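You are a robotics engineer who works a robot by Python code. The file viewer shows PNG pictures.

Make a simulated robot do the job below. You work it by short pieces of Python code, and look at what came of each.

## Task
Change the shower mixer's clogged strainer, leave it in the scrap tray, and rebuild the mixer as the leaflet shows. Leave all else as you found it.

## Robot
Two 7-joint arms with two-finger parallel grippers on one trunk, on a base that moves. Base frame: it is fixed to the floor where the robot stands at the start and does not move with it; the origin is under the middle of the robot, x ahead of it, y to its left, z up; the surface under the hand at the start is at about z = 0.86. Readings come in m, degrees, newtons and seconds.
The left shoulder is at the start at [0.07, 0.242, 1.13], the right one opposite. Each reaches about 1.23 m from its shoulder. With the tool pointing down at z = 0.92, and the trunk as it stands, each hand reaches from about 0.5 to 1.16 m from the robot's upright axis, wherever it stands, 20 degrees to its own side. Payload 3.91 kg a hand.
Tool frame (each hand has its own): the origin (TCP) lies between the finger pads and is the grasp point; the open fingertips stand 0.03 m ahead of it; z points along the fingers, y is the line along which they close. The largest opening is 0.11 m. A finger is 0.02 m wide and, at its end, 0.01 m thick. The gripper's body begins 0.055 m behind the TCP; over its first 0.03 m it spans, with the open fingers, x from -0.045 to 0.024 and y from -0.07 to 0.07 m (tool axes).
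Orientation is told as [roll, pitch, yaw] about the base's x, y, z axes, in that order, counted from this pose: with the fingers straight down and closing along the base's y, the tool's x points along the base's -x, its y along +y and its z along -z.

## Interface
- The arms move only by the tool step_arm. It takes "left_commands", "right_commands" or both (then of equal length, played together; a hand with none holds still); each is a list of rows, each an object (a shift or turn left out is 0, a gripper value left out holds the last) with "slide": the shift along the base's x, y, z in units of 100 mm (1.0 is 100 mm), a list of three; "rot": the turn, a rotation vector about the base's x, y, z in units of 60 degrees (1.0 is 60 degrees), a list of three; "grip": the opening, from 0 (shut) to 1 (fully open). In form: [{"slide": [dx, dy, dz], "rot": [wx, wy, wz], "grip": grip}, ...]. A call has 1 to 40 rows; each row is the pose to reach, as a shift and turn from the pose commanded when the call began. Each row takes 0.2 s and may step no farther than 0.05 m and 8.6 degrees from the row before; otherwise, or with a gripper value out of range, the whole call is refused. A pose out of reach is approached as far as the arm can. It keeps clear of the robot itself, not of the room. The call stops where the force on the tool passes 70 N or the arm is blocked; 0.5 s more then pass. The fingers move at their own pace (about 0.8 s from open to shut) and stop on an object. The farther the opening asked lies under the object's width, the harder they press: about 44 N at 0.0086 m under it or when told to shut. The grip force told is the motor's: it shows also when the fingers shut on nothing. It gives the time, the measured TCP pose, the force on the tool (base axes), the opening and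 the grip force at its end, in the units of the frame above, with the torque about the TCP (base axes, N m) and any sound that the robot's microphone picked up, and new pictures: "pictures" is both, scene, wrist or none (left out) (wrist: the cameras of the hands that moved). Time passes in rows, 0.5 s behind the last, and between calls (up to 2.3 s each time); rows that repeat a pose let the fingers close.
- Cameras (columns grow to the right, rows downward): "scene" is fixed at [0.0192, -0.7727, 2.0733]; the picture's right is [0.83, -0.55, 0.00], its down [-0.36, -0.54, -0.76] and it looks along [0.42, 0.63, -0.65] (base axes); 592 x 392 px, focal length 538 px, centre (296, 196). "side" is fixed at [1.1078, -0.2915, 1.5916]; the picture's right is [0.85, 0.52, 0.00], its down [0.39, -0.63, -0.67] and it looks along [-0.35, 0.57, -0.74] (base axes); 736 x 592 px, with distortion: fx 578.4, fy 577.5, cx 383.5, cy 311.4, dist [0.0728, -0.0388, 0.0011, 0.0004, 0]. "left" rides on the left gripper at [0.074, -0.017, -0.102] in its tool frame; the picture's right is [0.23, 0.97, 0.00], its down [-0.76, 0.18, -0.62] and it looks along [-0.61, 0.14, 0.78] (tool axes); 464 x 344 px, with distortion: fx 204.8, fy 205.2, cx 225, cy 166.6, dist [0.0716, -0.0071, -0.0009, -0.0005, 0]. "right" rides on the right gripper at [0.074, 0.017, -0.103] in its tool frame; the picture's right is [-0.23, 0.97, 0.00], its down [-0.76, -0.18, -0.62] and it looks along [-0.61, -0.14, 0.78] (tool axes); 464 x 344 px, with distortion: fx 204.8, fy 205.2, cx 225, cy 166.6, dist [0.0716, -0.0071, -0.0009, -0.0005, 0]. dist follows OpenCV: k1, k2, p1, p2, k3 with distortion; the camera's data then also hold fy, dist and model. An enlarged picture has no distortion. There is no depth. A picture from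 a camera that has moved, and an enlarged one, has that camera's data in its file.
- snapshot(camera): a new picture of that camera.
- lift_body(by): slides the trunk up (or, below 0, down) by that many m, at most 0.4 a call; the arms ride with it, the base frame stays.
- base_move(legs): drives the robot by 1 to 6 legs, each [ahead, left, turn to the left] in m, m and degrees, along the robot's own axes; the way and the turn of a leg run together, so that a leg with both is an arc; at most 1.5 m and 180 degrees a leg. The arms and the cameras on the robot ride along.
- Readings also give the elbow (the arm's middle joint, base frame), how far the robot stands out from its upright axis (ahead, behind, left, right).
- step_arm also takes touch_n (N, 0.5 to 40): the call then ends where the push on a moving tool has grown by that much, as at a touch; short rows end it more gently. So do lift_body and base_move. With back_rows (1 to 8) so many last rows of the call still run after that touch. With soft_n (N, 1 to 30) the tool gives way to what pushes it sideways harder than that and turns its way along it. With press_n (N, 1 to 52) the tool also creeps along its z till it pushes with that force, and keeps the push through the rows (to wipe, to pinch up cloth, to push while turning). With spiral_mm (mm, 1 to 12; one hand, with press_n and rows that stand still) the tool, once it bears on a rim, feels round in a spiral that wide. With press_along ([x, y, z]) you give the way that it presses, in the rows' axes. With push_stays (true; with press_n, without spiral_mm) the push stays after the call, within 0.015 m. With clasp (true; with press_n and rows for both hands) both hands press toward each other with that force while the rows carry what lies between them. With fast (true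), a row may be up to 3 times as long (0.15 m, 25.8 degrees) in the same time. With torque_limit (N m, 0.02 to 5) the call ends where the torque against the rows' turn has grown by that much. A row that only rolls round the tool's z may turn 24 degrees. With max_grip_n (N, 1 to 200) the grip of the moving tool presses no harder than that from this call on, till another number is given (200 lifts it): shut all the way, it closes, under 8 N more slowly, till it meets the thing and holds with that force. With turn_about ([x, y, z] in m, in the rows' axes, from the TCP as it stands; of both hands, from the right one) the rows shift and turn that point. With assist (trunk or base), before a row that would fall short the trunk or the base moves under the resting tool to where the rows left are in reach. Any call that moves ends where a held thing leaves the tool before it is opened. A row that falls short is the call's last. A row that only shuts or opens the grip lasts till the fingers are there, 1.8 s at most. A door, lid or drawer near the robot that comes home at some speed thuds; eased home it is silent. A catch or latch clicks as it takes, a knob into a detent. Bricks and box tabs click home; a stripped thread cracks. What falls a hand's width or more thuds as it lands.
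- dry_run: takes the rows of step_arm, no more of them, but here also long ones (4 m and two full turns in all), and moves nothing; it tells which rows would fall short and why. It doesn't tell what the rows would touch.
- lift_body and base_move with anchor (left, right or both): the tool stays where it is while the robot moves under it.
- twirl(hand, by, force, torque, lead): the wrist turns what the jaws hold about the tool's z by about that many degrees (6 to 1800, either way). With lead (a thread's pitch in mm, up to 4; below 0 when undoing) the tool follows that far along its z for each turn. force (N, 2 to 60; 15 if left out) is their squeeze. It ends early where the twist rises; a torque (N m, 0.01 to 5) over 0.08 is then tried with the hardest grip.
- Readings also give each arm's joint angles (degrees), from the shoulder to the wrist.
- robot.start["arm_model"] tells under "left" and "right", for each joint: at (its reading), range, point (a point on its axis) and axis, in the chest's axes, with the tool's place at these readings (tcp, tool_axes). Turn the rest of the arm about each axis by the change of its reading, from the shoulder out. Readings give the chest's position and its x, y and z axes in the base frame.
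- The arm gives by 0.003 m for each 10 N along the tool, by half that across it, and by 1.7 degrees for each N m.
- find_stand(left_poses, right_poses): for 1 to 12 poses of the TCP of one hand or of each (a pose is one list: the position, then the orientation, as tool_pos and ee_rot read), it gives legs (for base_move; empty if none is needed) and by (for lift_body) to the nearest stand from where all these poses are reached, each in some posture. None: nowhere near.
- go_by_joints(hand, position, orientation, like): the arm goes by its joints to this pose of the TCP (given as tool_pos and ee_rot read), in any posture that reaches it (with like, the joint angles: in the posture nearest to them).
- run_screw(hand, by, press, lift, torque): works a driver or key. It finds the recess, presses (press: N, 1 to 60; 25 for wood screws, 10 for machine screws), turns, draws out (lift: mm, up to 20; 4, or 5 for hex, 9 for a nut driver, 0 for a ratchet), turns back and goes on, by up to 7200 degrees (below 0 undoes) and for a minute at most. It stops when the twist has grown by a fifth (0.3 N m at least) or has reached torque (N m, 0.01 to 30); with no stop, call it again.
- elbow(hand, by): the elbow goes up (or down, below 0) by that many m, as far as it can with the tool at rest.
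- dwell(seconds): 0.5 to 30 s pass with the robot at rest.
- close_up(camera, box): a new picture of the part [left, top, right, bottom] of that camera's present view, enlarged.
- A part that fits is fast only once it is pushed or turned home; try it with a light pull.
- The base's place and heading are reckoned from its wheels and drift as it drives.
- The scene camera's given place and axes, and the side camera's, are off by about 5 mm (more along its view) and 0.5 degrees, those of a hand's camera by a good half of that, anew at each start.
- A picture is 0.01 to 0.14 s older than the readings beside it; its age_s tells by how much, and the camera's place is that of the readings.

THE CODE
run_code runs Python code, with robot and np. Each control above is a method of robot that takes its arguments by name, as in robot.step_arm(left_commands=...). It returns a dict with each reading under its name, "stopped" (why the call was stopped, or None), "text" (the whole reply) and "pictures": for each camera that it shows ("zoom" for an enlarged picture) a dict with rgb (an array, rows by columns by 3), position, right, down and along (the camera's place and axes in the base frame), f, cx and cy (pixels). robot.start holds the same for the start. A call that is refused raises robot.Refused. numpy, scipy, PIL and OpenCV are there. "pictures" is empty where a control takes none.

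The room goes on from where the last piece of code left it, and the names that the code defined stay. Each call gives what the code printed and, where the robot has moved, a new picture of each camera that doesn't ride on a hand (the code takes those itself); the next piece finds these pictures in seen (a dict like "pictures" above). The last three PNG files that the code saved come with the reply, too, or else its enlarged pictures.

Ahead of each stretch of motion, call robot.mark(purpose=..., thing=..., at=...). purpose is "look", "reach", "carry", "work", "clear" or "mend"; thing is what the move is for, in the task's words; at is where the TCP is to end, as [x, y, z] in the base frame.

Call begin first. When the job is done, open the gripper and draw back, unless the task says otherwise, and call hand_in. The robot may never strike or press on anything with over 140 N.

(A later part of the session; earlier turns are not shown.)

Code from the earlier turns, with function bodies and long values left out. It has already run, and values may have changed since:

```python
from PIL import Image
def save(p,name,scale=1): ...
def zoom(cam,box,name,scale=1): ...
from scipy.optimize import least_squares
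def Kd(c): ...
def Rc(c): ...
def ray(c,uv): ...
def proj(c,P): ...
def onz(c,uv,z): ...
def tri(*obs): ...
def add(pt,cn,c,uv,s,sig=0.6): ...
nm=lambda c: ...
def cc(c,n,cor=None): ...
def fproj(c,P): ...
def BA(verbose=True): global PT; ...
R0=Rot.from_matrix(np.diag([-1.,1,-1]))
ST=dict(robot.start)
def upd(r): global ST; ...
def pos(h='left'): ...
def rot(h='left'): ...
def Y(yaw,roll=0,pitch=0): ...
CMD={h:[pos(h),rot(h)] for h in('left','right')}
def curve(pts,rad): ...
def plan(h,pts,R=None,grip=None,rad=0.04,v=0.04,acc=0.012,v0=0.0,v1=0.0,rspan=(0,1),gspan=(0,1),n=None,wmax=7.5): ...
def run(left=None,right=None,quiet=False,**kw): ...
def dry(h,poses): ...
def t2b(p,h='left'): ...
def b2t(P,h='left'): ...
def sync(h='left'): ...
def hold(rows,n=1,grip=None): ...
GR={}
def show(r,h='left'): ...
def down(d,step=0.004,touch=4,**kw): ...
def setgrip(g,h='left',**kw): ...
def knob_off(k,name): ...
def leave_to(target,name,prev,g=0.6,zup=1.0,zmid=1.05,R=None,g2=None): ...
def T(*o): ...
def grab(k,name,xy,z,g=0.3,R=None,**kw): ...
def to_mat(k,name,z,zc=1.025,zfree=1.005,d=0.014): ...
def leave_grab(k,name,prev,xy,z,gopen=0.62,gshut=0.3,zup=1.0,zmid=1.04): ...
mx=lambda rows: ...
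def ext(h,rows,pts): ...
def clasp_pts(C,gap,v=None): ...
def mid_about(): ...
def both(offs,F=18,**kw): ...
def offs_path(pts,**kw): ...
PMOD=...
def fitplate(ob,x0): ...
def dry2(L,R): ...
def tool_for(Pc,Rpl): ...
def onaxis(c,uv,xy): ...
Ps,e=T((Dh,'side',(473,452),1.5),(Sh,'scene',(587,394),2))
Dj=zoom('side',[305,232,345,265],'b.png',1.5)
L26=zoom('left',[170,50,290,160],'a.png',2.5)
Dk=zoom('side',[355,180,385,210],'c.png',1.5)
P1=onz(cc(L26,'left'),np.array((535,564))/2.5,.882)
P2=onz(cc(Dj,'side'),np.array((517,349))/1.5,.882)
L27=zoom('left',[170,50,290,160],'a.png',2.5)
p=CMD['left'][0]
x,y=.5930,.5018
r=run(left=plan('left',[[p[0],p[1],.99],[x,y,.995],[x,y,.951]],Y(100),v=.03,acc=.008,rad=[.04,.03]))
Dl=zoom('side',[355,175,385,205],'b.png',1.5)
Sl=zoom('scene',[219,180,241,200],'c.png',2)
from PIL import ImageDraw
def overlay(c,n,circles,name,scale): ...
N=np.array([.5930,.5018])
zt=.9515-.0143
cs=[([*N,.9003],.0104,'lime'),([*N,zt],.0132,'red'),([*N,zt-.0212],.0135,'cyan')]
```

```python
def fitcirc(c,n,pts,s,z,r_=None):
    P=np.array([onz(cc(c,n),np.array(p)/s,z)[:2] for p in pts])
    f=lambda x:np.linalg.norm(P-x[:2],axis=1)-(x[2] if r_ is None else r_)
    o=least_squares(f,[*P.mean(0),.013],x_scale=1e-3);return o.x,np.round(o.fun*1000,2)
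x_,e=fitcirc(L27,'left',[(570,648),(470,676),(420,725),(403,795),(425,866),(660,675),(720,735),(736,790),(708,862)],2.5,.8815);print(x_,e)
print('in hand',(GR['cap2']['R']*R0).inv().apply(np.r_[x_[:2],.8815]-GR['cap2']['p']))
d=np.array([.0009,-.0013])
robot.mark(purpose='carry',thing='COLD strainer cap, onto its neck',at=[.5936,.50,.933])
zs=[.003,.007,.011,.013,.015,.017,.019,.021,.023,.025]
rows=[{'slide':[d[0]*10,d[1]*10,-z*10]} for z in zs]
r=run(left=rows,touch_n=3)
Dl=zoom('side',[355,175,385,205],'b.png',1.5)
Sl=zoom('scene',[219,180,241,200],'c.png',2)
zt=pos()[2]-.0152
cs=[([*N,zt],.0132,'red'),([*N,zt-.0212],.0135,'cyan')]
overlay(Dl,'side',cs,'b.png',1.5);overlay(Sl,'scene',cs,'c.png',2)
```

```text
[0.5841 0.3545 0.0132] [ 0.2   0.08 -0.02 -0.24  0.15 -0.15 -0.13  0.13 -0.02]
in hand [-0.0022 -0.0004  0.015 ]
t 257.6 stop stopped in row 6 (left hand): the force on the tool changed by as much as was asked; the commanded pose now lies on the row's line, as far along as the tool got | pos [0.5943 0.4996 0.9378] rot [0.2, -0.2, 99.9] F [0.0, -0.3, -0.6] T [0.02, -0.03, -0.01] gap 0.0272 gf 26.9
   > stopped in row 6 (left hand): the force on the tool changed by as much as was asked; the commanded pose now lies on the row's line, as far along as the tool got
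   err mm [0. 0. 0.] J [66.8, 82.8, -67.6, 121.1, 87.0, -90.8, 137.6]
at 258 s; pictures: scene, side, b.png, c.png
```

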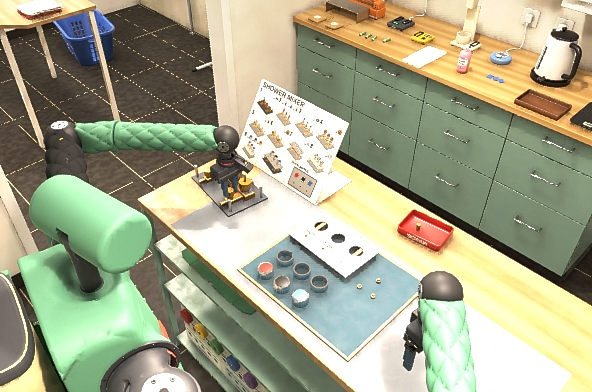

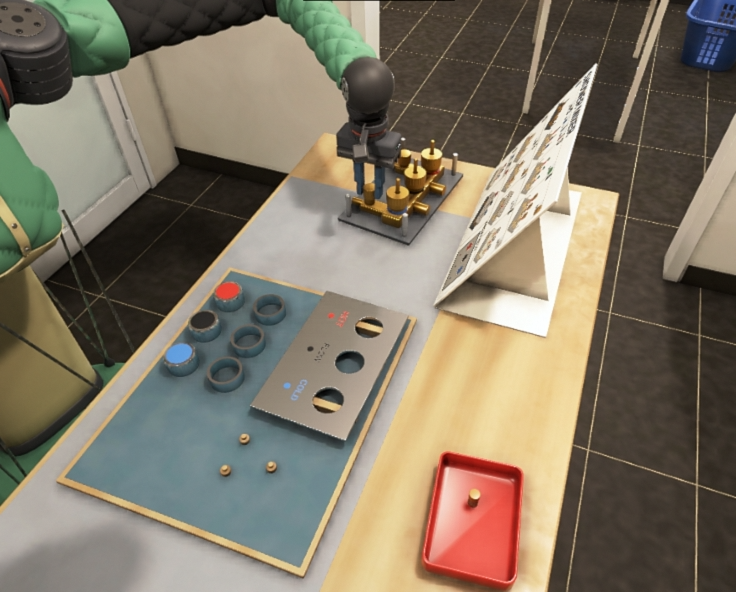

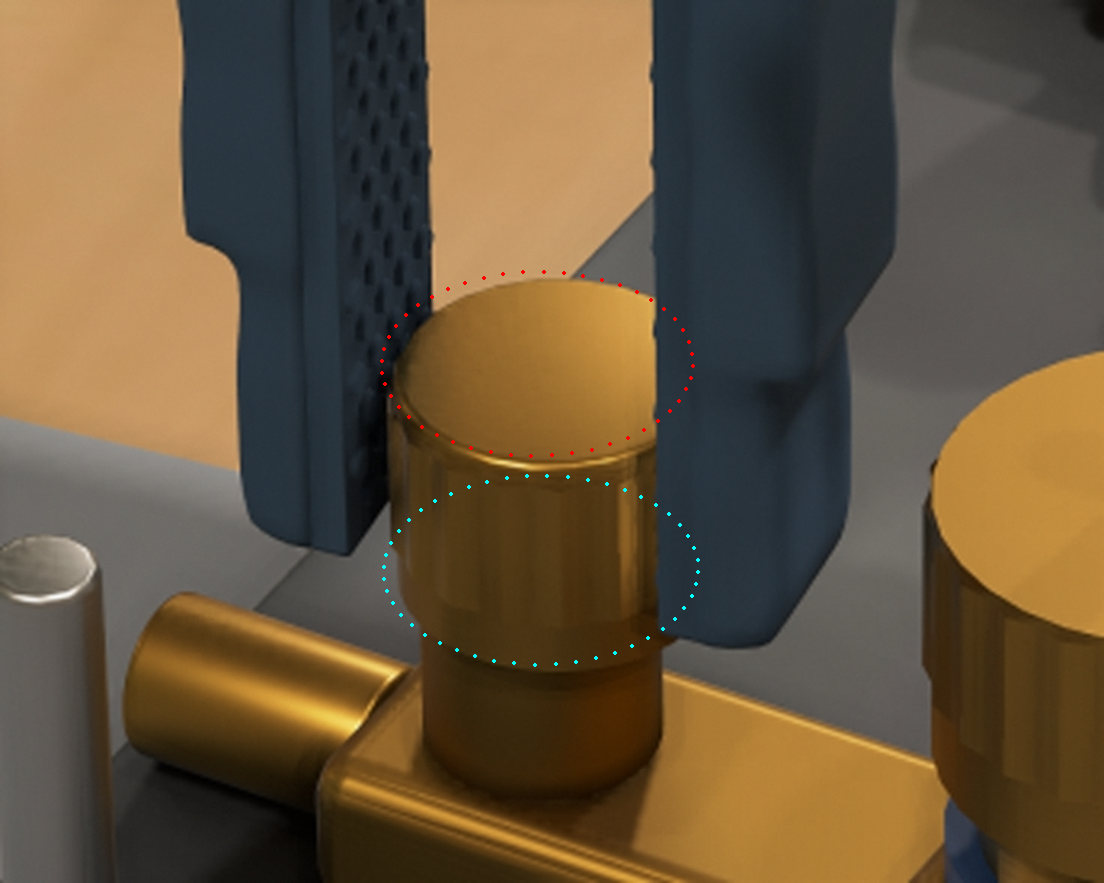

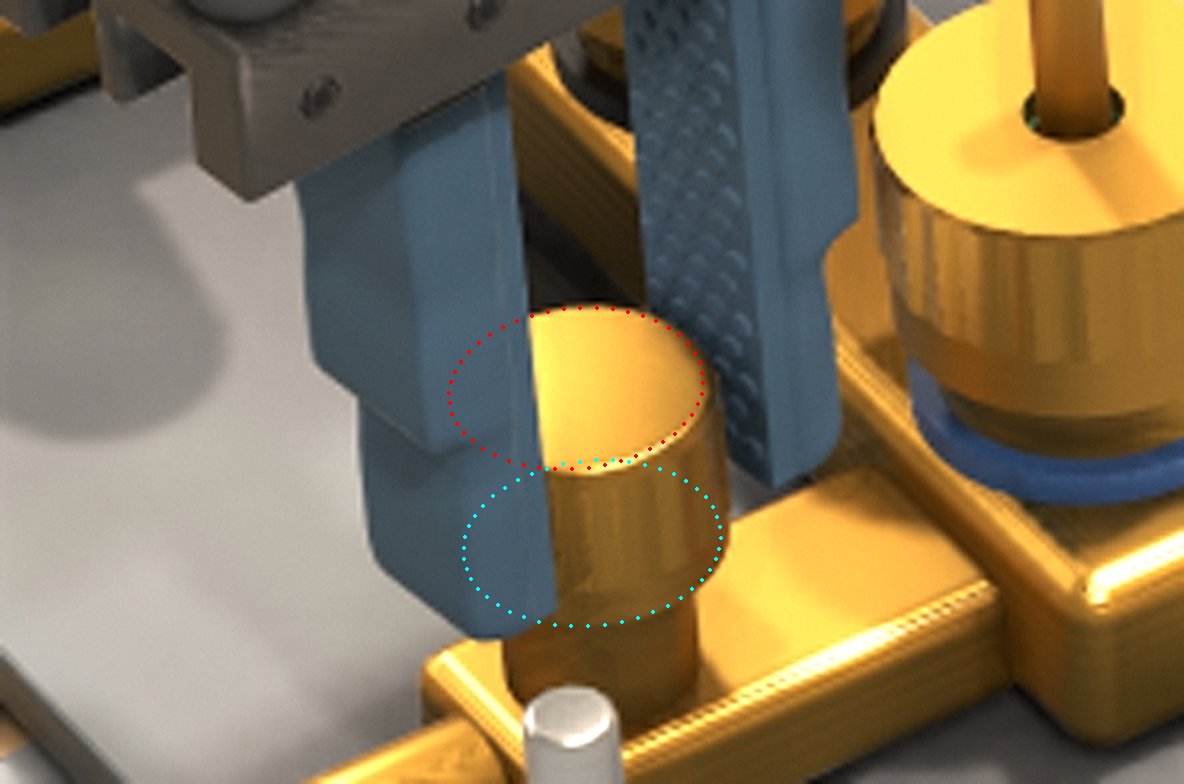

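```python
robot.mark(purpose='carry',thing='COLD strainer cap, onto its neck',at=[.5931,.4996,.933])
d=np.array([-.0012,-.0001])
rows=[{'slide':[d[0]*10,d[1]*10,-z*10]} for z in (-.0002,.0003,.0015,.003,.0045,.006,.0075,.009)]
r=run(left=rows,touch_n=3.5)
Dl=zoom('side',[355,175,385,205],'b.png',1.5)
Sl=zoom('scene',[219,180,241,200],'c.png',2)
zt=pos()[2]-.0156
cs=[([*N,zt],.0132,'red'),([*N,zt-.0212],.0135,'cyan')]
overlay(Dl,'side',cs,'b.png',1.5);overlay(Sl,'scene',cs,'c.png',2)
```

```text
t 259.5 stop stopped in row 7 (left hand): the force on the tool changed by as much as was asked; the commanded pose now lies on the row's line, as far along as the tool got | pos [0.5926 0.499  0.9331] rot [0.1, -0.1, 99.9] F [2.8, -2.1, 0.0] T [-0.02, -0.06, -0.04] gap 0.0272 gf 26.7
   > stopped in row 7 (left hand): the force on the tool changed by as much as was asked; the commanded pose now lies on the row's line, as far along as the tool got
   err mm [0. 0. 0.] J [66.4, 83.0, -67.7, 121.4, 86.7, -90.3, 137.7]
at 260 s; pictures: scene, side, b.png, c.png
```

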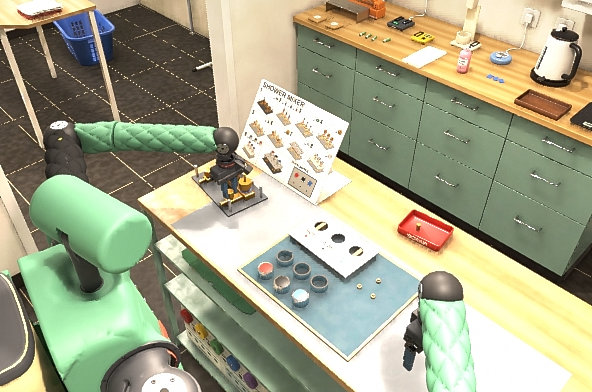

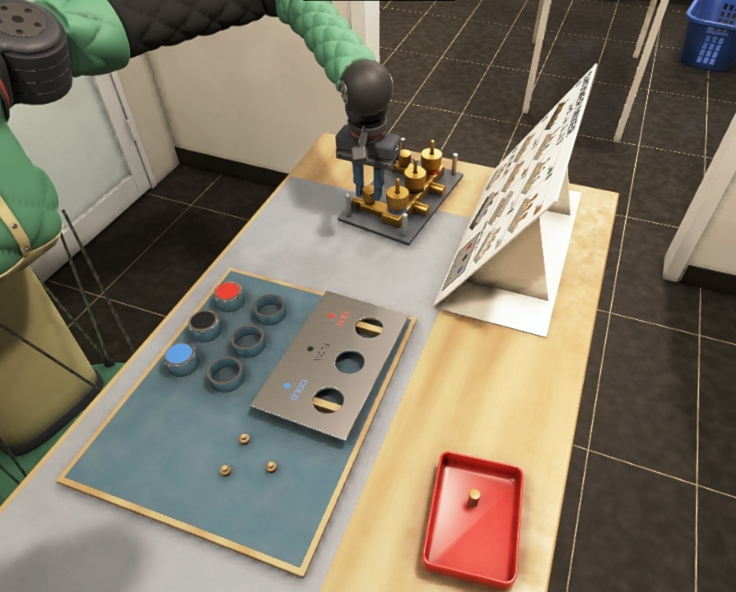

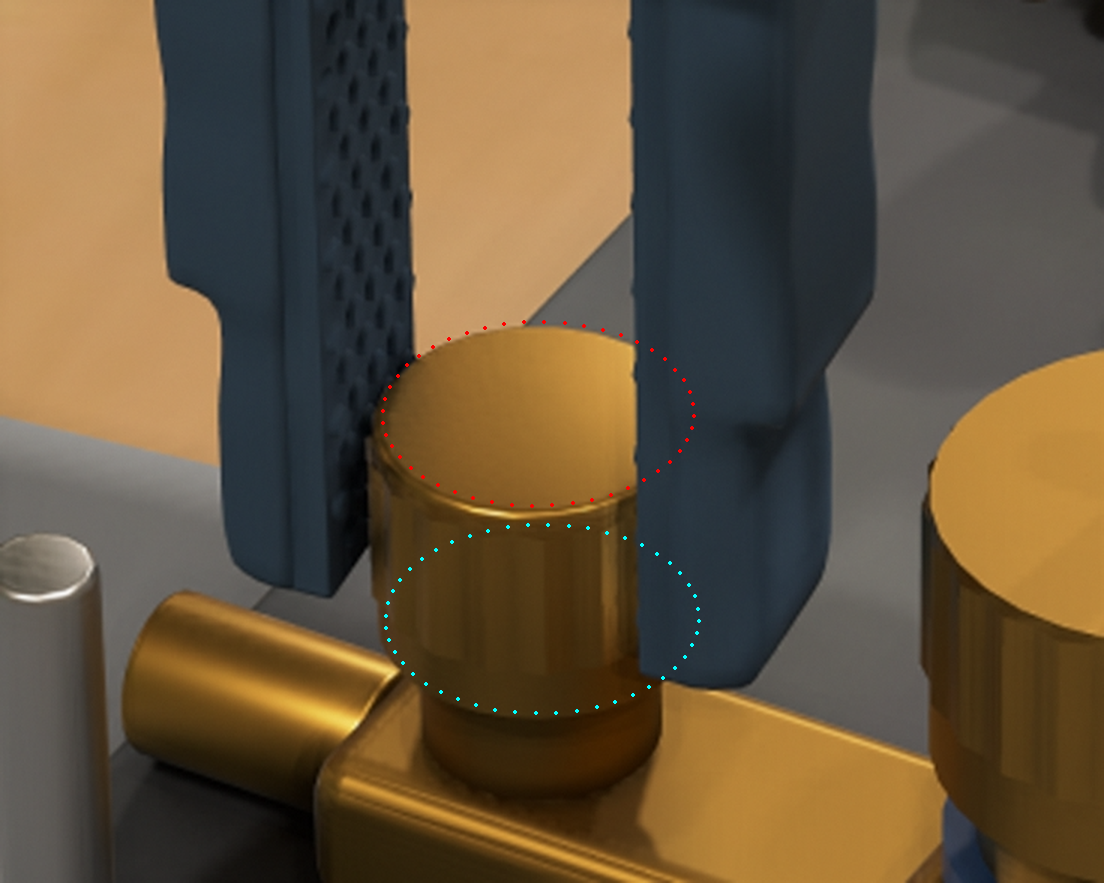

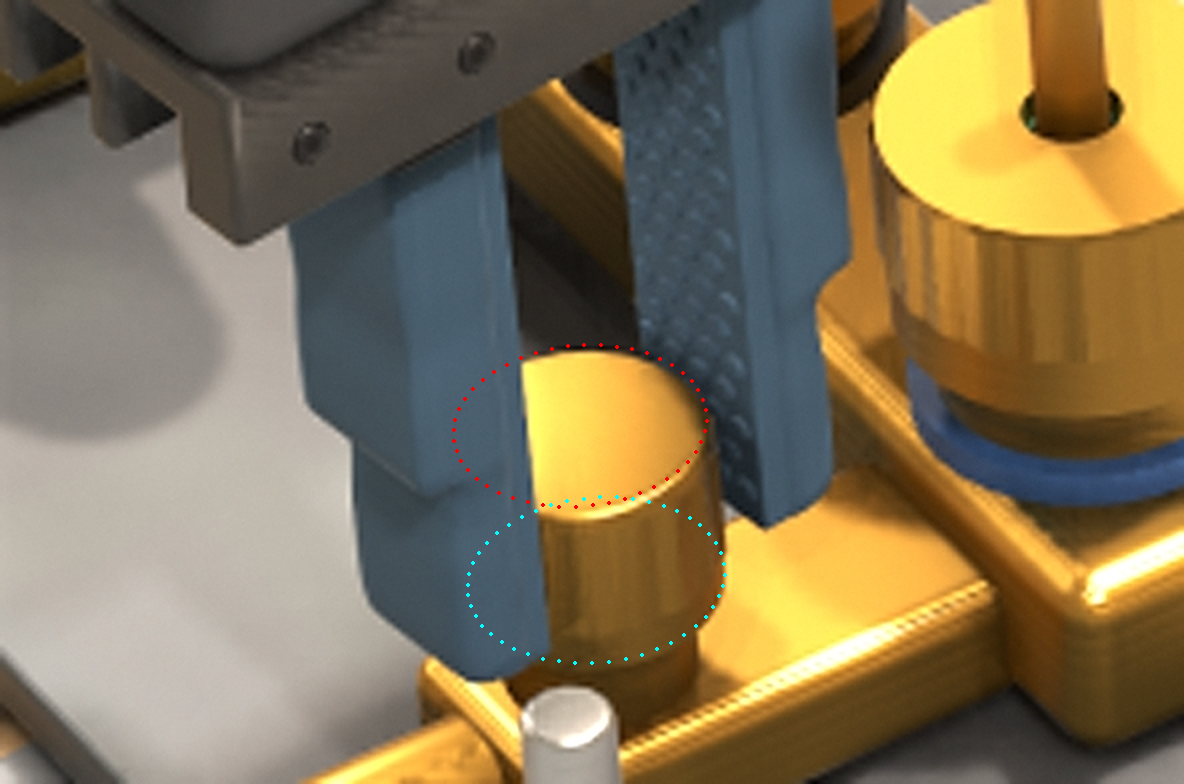

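```python
robot.mark(purpose='work',thing='COLD strainer cap, screw it on',at=[.593,.5018,.93])
def roll_rows(total,step,sl=(0,0,0)):
    n=int(np.ceil(abs(total)/step));return [{'slide':list(np.array(sl)*10),'rot':[0,0,total*(i+1)/n/60]} for i in range(n)]
try:
    r=run(left=roll_rows(-180,15,(.0003,-.0002,0)),press_n=4,torque_limit=0.15,turn_about=[0,.0023,0])
except robot.Refused as e:
    print(e);r=run(left=roll_rows(-180,8.4,(.0003,-.0002,0)),press_n=4,torque_limit=0.15,turn_about=[0,.0023,0])
Dl=zoom('side',[355,175,385,205],'b.png',1.5)
L28=zoom('left',[170,70,290,180],'a.png',2.5)
zt=pos()[2]-.0156
cs=[([*N,zt],.0132,'red'),([*N,zt-.0212],.0135,'cyan')]
overlay(Dl,'side',cs,'b.png',1.5)
```

```text
t 262.4 stop None | pos [0.591  0.5035 0.9326] rot [0.0, -0.1, -80.0] F [-3.1, -1.7, 3.9] T [-0.04, 0.01, 0.04] gap 0.0272 gf 26.8
   err mm [0. 0. 0.] J [61.4, 83.1, -62.7, 121.0, 86.5, -90.5, -43.0]
at 262 s; pictures: scene, side, a.png, b.png
```

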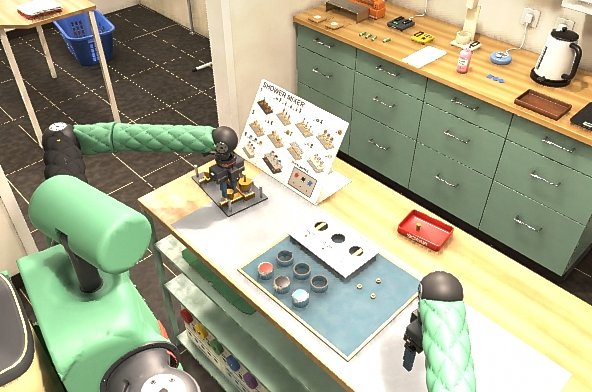

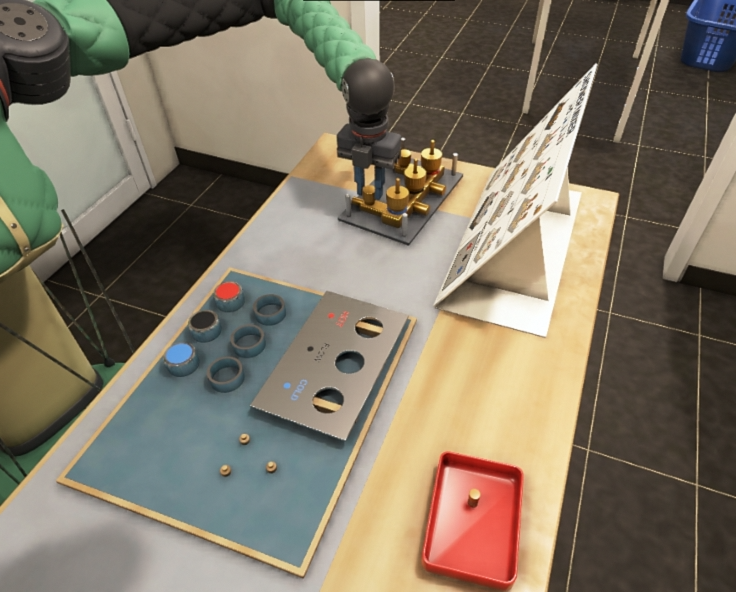

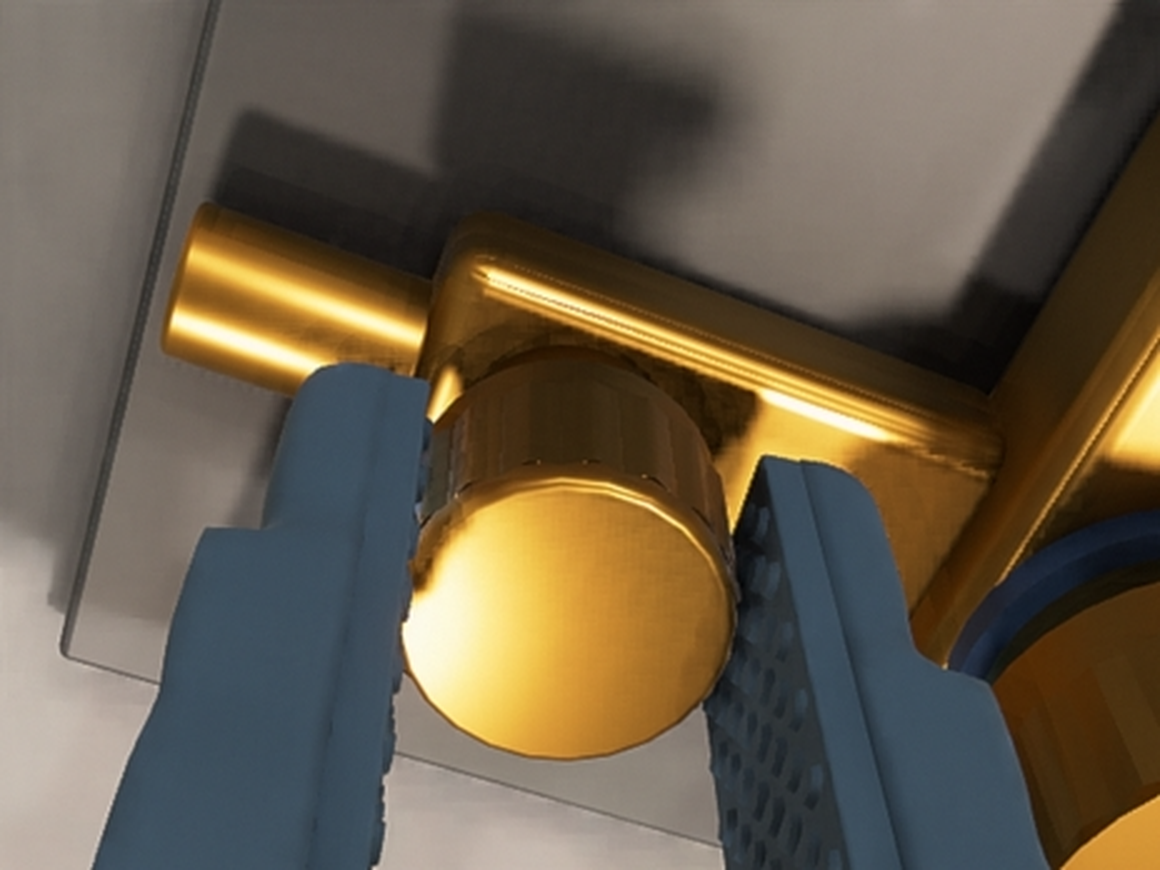

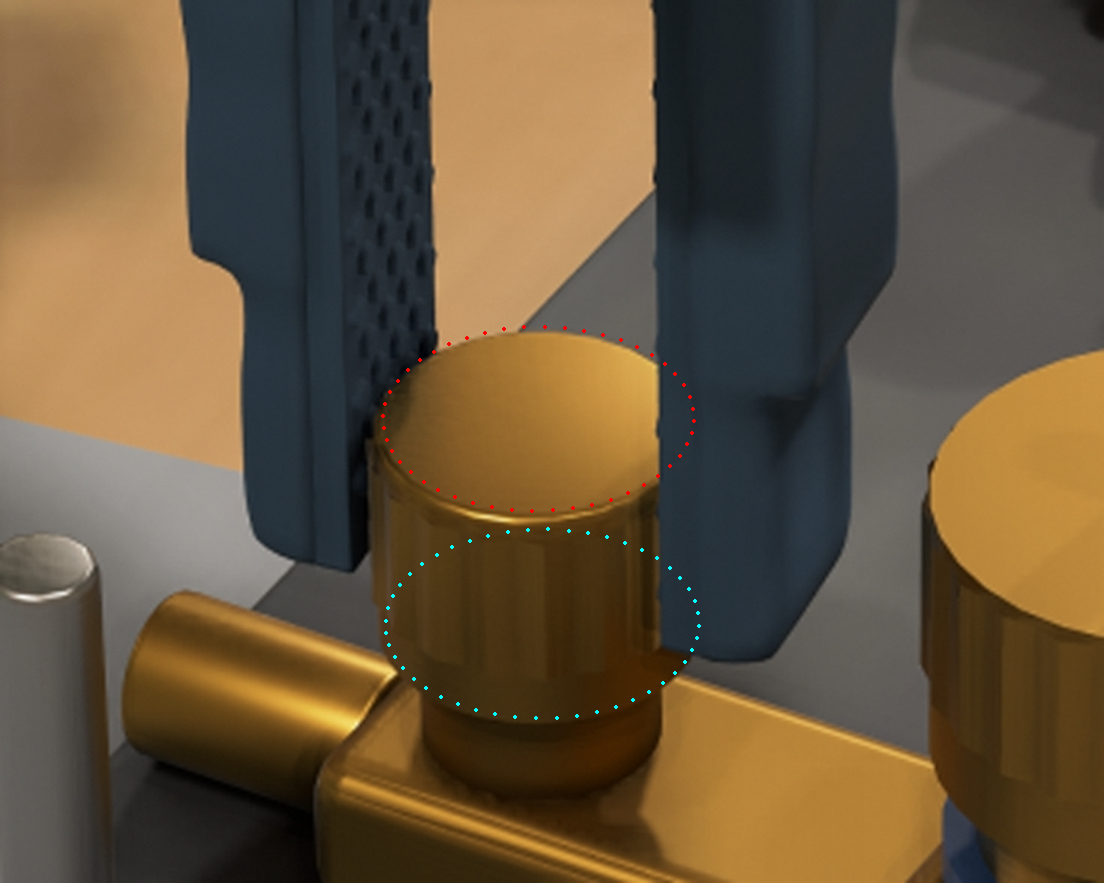

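```python
robot.mark(purpose='work',thing='COLD strainer cap, screw it home',at=[.5925,.5018,.928])
r=run(left=[{'slide':[0,0,0],'grip':.31},{'slide':[-.001,-.019,-.003]}],max_grip_n=200)
r=upd(robot.twirl(hand='left',by=1260,force=20,torque=0.3,lead=1.3));show(r);print(r['left_joint angles'],r['left_elbow'])
sync()
Dl=zoom('side',[355,175,385,205],'b.png',1.5)
cs=[([*N,.914],.0132,'red'),([*N,.914-.0212],.0135,'cyan')]
overlay(Dl,'side',cs,'b.png',1.5)
Dm=zoom('side',[345,130,468,245],'a.png',1.5)
```

```text
t 264.2 stop None | pos [0.5918 0.5023 0.9317] rot [-0.1, -0.2, -80.1] F [-0.3, -0.2, 0.2] T [0.0, -0.03, -0.02] gap 0.034 gf 0.0
   err mm [ 0.9  0.7 -0.6] J [61.4, 83.0, -62.6, 121.1, 86.5, -90.4, -42.8]
t 332.2 stop the twist at the wrist rose to the torque asked for | pos [0.5924 0.5031 0.929 ] rot [-0.1, -0.4, -123.6] F [0.1, 0.7, -0.8] T [0.02, -0.01, 0.0] gap 0.0424 gf 0.0
   > fingers rolled: 967.0
   > strokes: 8
   > stopped: the twist at the wrist rose to the torque asked for
[35.0, 79.1, -33.2, 120.9, 83.6, -96.3, -87.0] [0.1641, 0.7715, 1.0725]
at 332 s; pictures: scene, side, b.png, a.png
```

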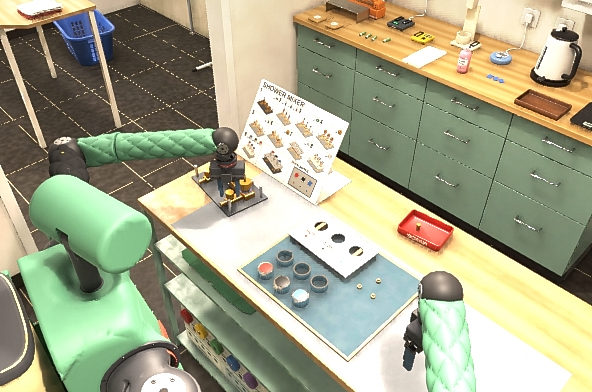

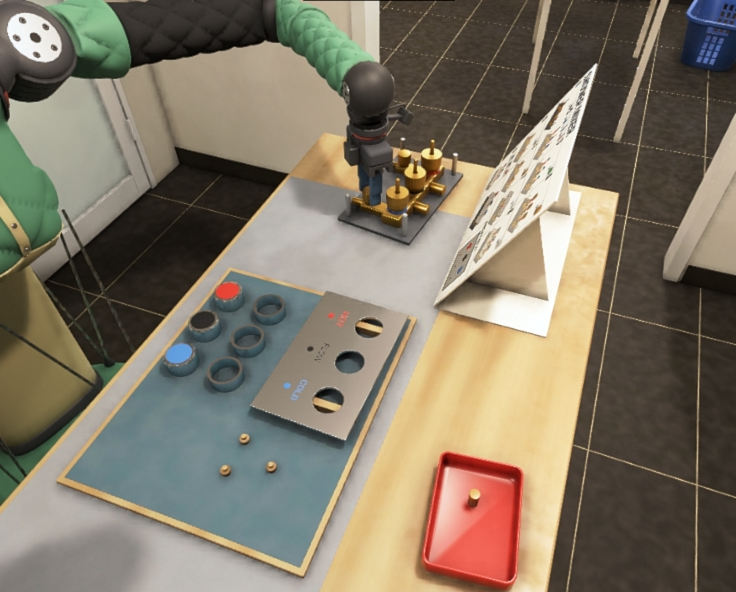

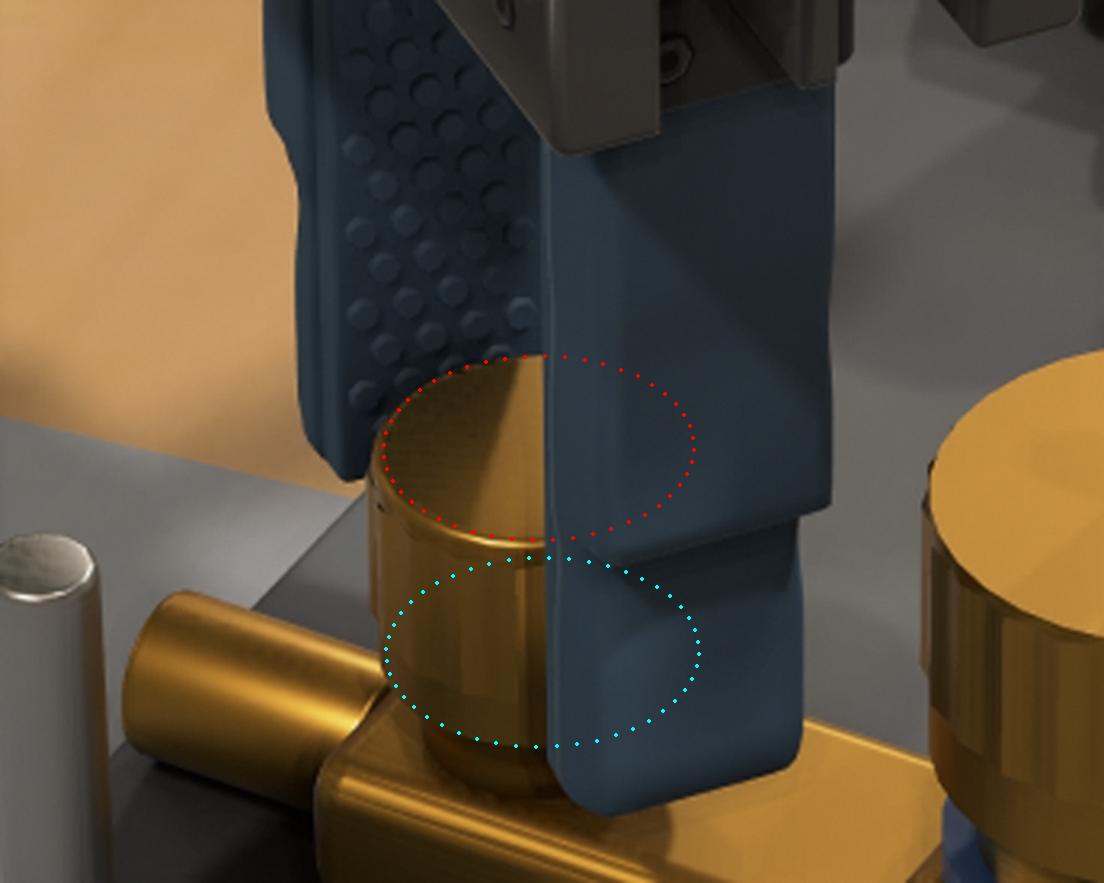

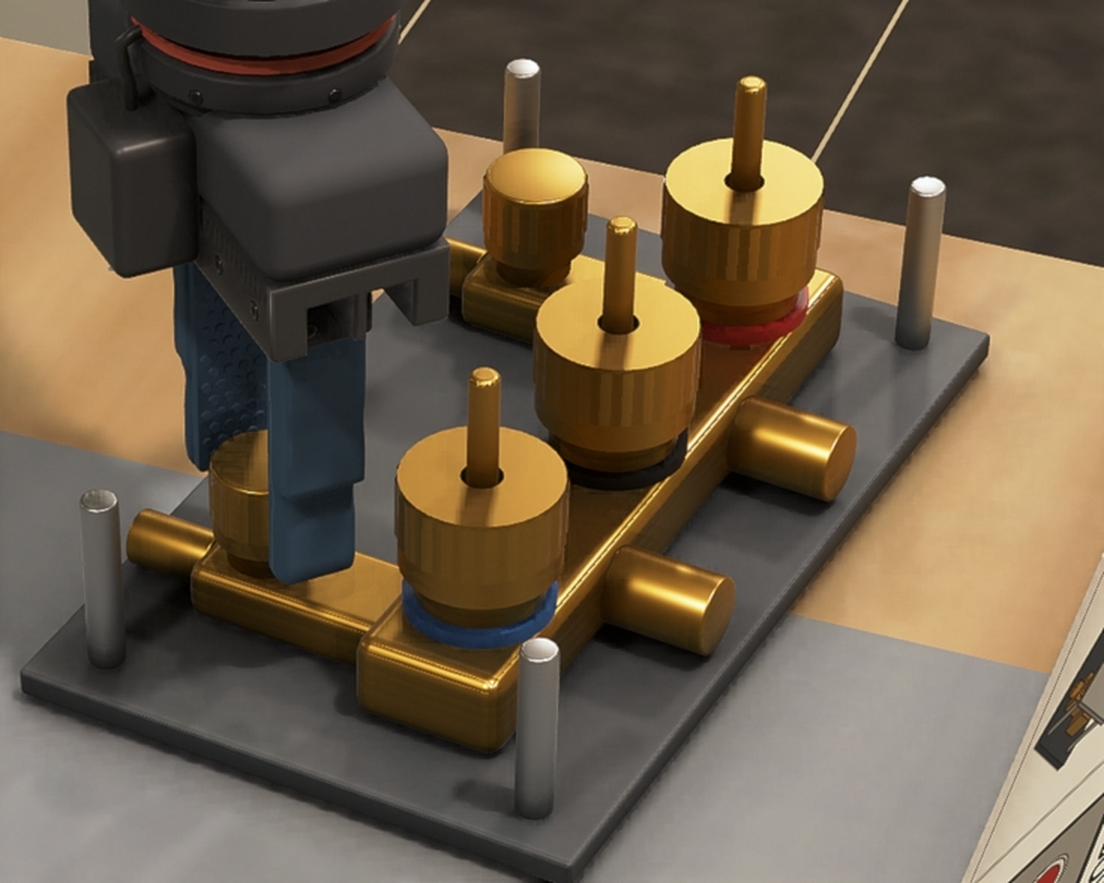

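```python
Sg=zoom('scene',[280,210,390,285],'c.png',2)
Dg=zoom('side',[220,240,460,480],'b.png',1.5)
x,y=.7204,.1345
robot.mark(purpose='reach',thing='cover plate, through its FLOW hole',at=[x,y,.935])
p=CMD['left'][0]
r=run(left=plan('left',[[p[0],p[1],1.03],[x,y,1.0],[x,y,.935]],Y(-81.1),grip=0.84,gspan=(.3,.7),rspan=(.2,.8),v=.045,acc=.01,rad=[.04,.05]));print(ST['left_elbow'])
L29=zoom('left',[60,0,400,230],'a.png',2.5)
```

```text
t 336.6 stop None | pos [0.7198 0.1341 0.9333] rot [0.1, 0.6, -80.9] F [0.1, -0.4, 0.9] T [0.02, 0.0, -0.02] gap 0.0922 gf 0.1
   err mm [-0.6 -0.4 -1.7] J [77.2, 41.9, -76.0, 111.3, 82.3, -98.6, -13.3]
[0.4886, 0.5735, 1.0659]
at 337 s; pictures: scene, side, c.png, b.png, a.png
```

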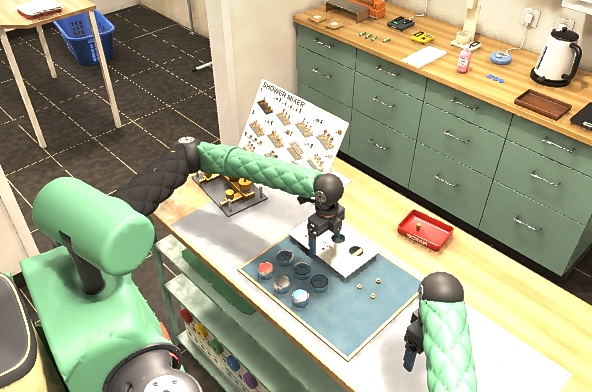

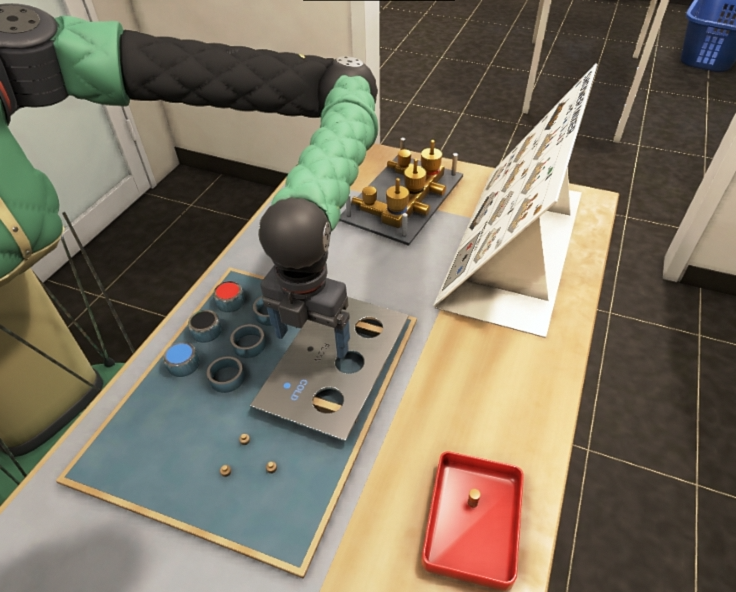

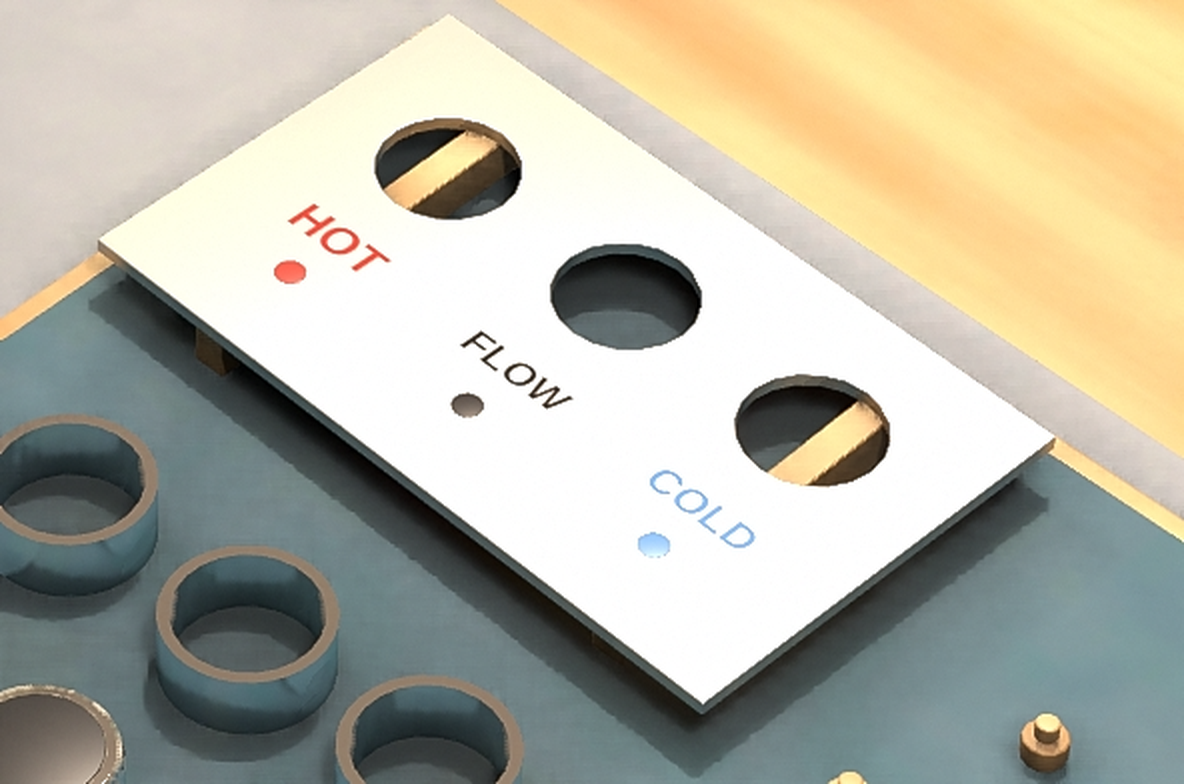

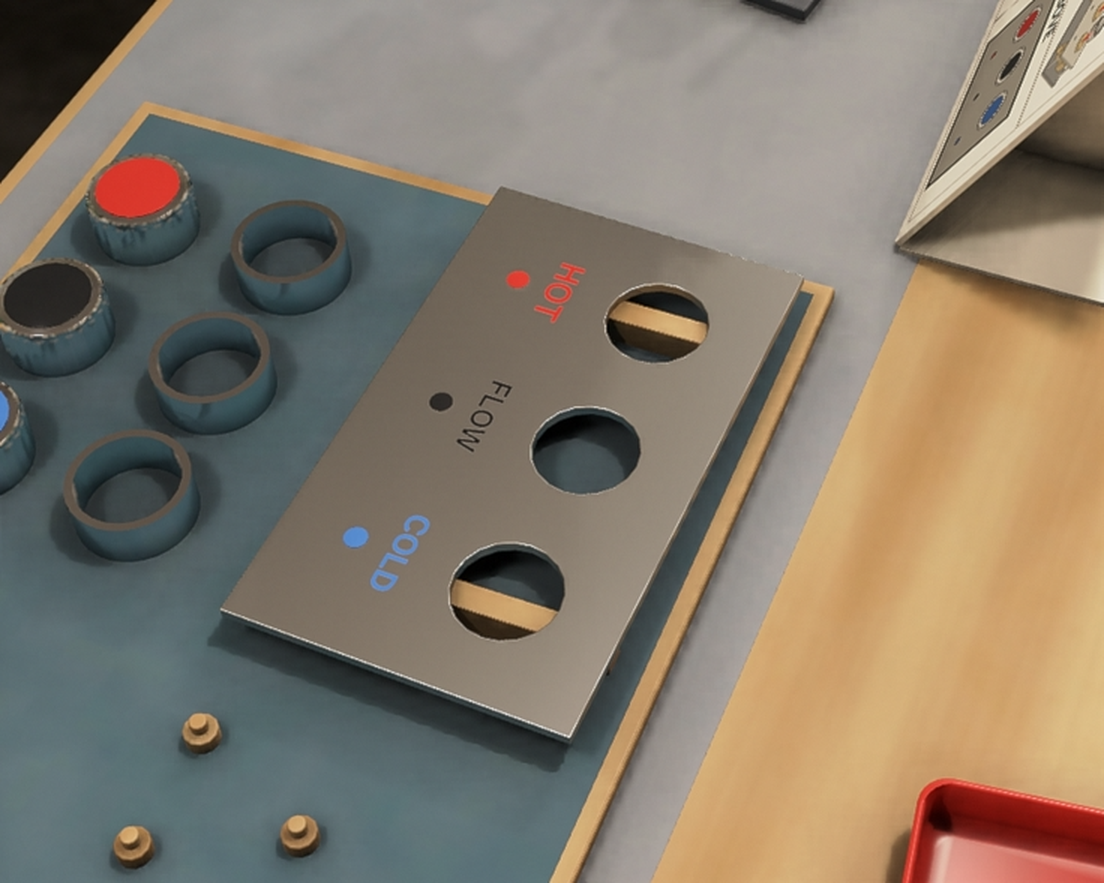

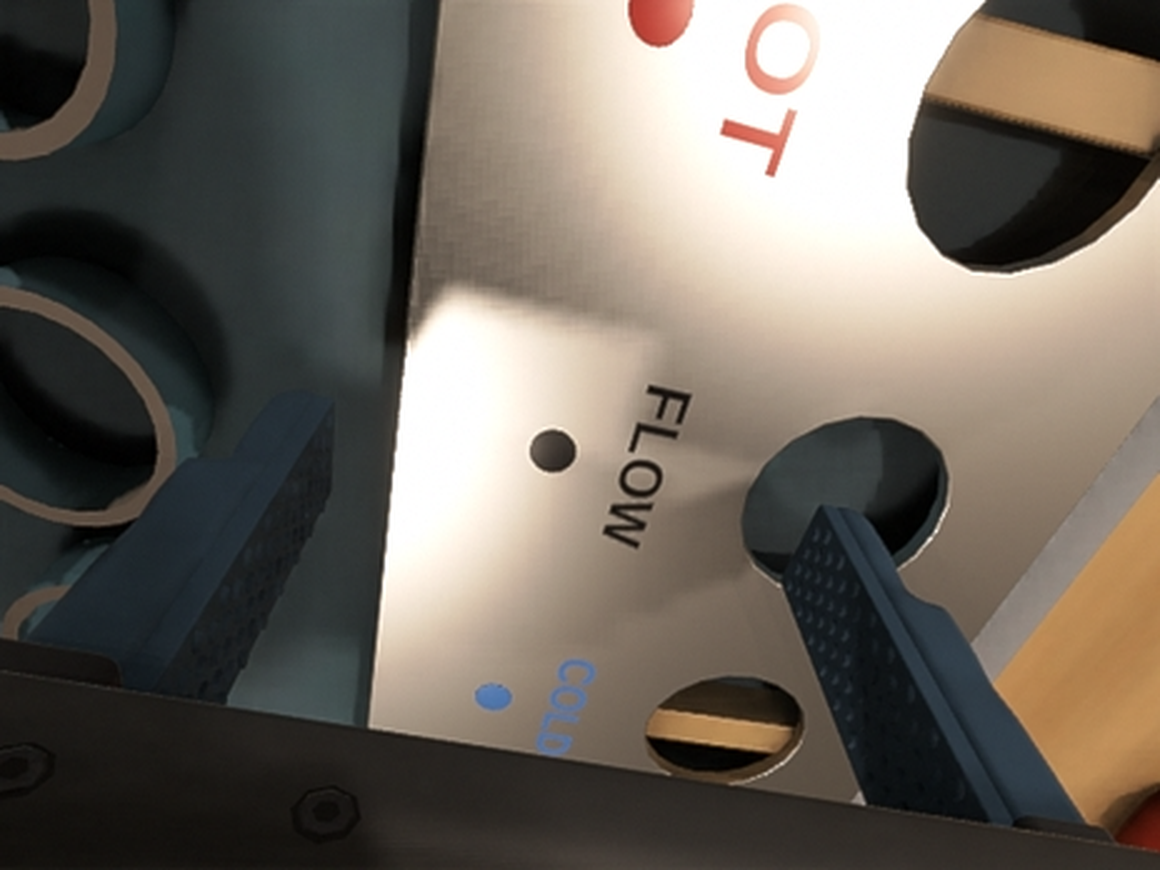

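```python
obp=[('nr',Sg,'scene',(703,704),2),('fr',Sg,'scene',(1054,438),2),('nl',Sg,'scene',(97,240),2),('fl',Sg,'scene',(449,14),2),('dr',Sg,'scene',(289.5,271.5),2),('dk',Sg,'scene',(467,405),2),('db',Sg,'scene',(653.5,544.5),2),('hr',Sg,'scene',(448,168),2),('hk',Sg,'scene',(626,296),2),('hb',Sg,'scene',(812,430),2),
('nr',Dg,'side',(220,609),1.5),('fr',Dg,'side',(571,738),1.5),('nl',Dg,'side',(500,186),1.5),('dr',Dg,'side',(518,279.5),1.5),('dk',Dg,'side',(440.5,401.5),1.5),('db',Dg,'side',(355.5,537),1.5),('hr',Dg,'side',(657,323),1.5),('hk',Dg,'side',(585,450),1.5),('hb',Dg,'side',(507,591),1.5)]
Pp,Rp=fitplate(obp,[.756,.14,.8865,0,0,.15]);print(Pp,Rp.as_euler('xyz',degrees=True))
print('by hand cam',onz(cc(L29,'left'),np.array((552.5,450.5))/2.5,Pp[2]),Pp+Rp.apply(PMOD['dk']))
CMD['left']=[CMD['left'][0]+[-.0003,-.0002,-.0012],Y(-81.0,.05,.5)]
r=grab('plate2','cover plate',(.7204,.1345),.9088,g=0.55,R=Y(-81.1))
L30=zoom('left',[60,0,400,230],'a.png',2.5)
Dn2=zoom('side',[300,320,390,390],'b.png',1.5)
```

```text
res [-0.3 -0.1  1.4 -0.5 -0.9 -0.4 -0.2  0.  -0.1  0.7 -0.2  0.4 -0.1  0.5  0.   0.2 -0.1 -0.1  0.3 -0.1 -1.2 -0.1 -0.2  0.5  0.1 -0.7  0.1 -0.1  0.4
  0.   0.   0.2  0.3 -0.1  1.  -0.2  0.3 -0.1]
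[0.7572 0.1419 0.8871] [-0.0943  0.2628  9.3542]
by hand cam [0.7158 0.1337 0.8871] [0.7158 0.1351 0.8873]
t 338.1 stop None | pos [0.7203 0.1347 0.9112] rot [0.1, 0.0, -81.4] F [-0.3, 0.9, -0.2] T [0.13, -0.11, 0.09] gap 0.0772 gf 44.3
   err mm [-0.1  0.2  2.4] J [75.5, 42.2, -76.6, 111.1, 80.8, -96.8, -14.3]
at 338 s; pictures: scene, side, a.png, b.png
```

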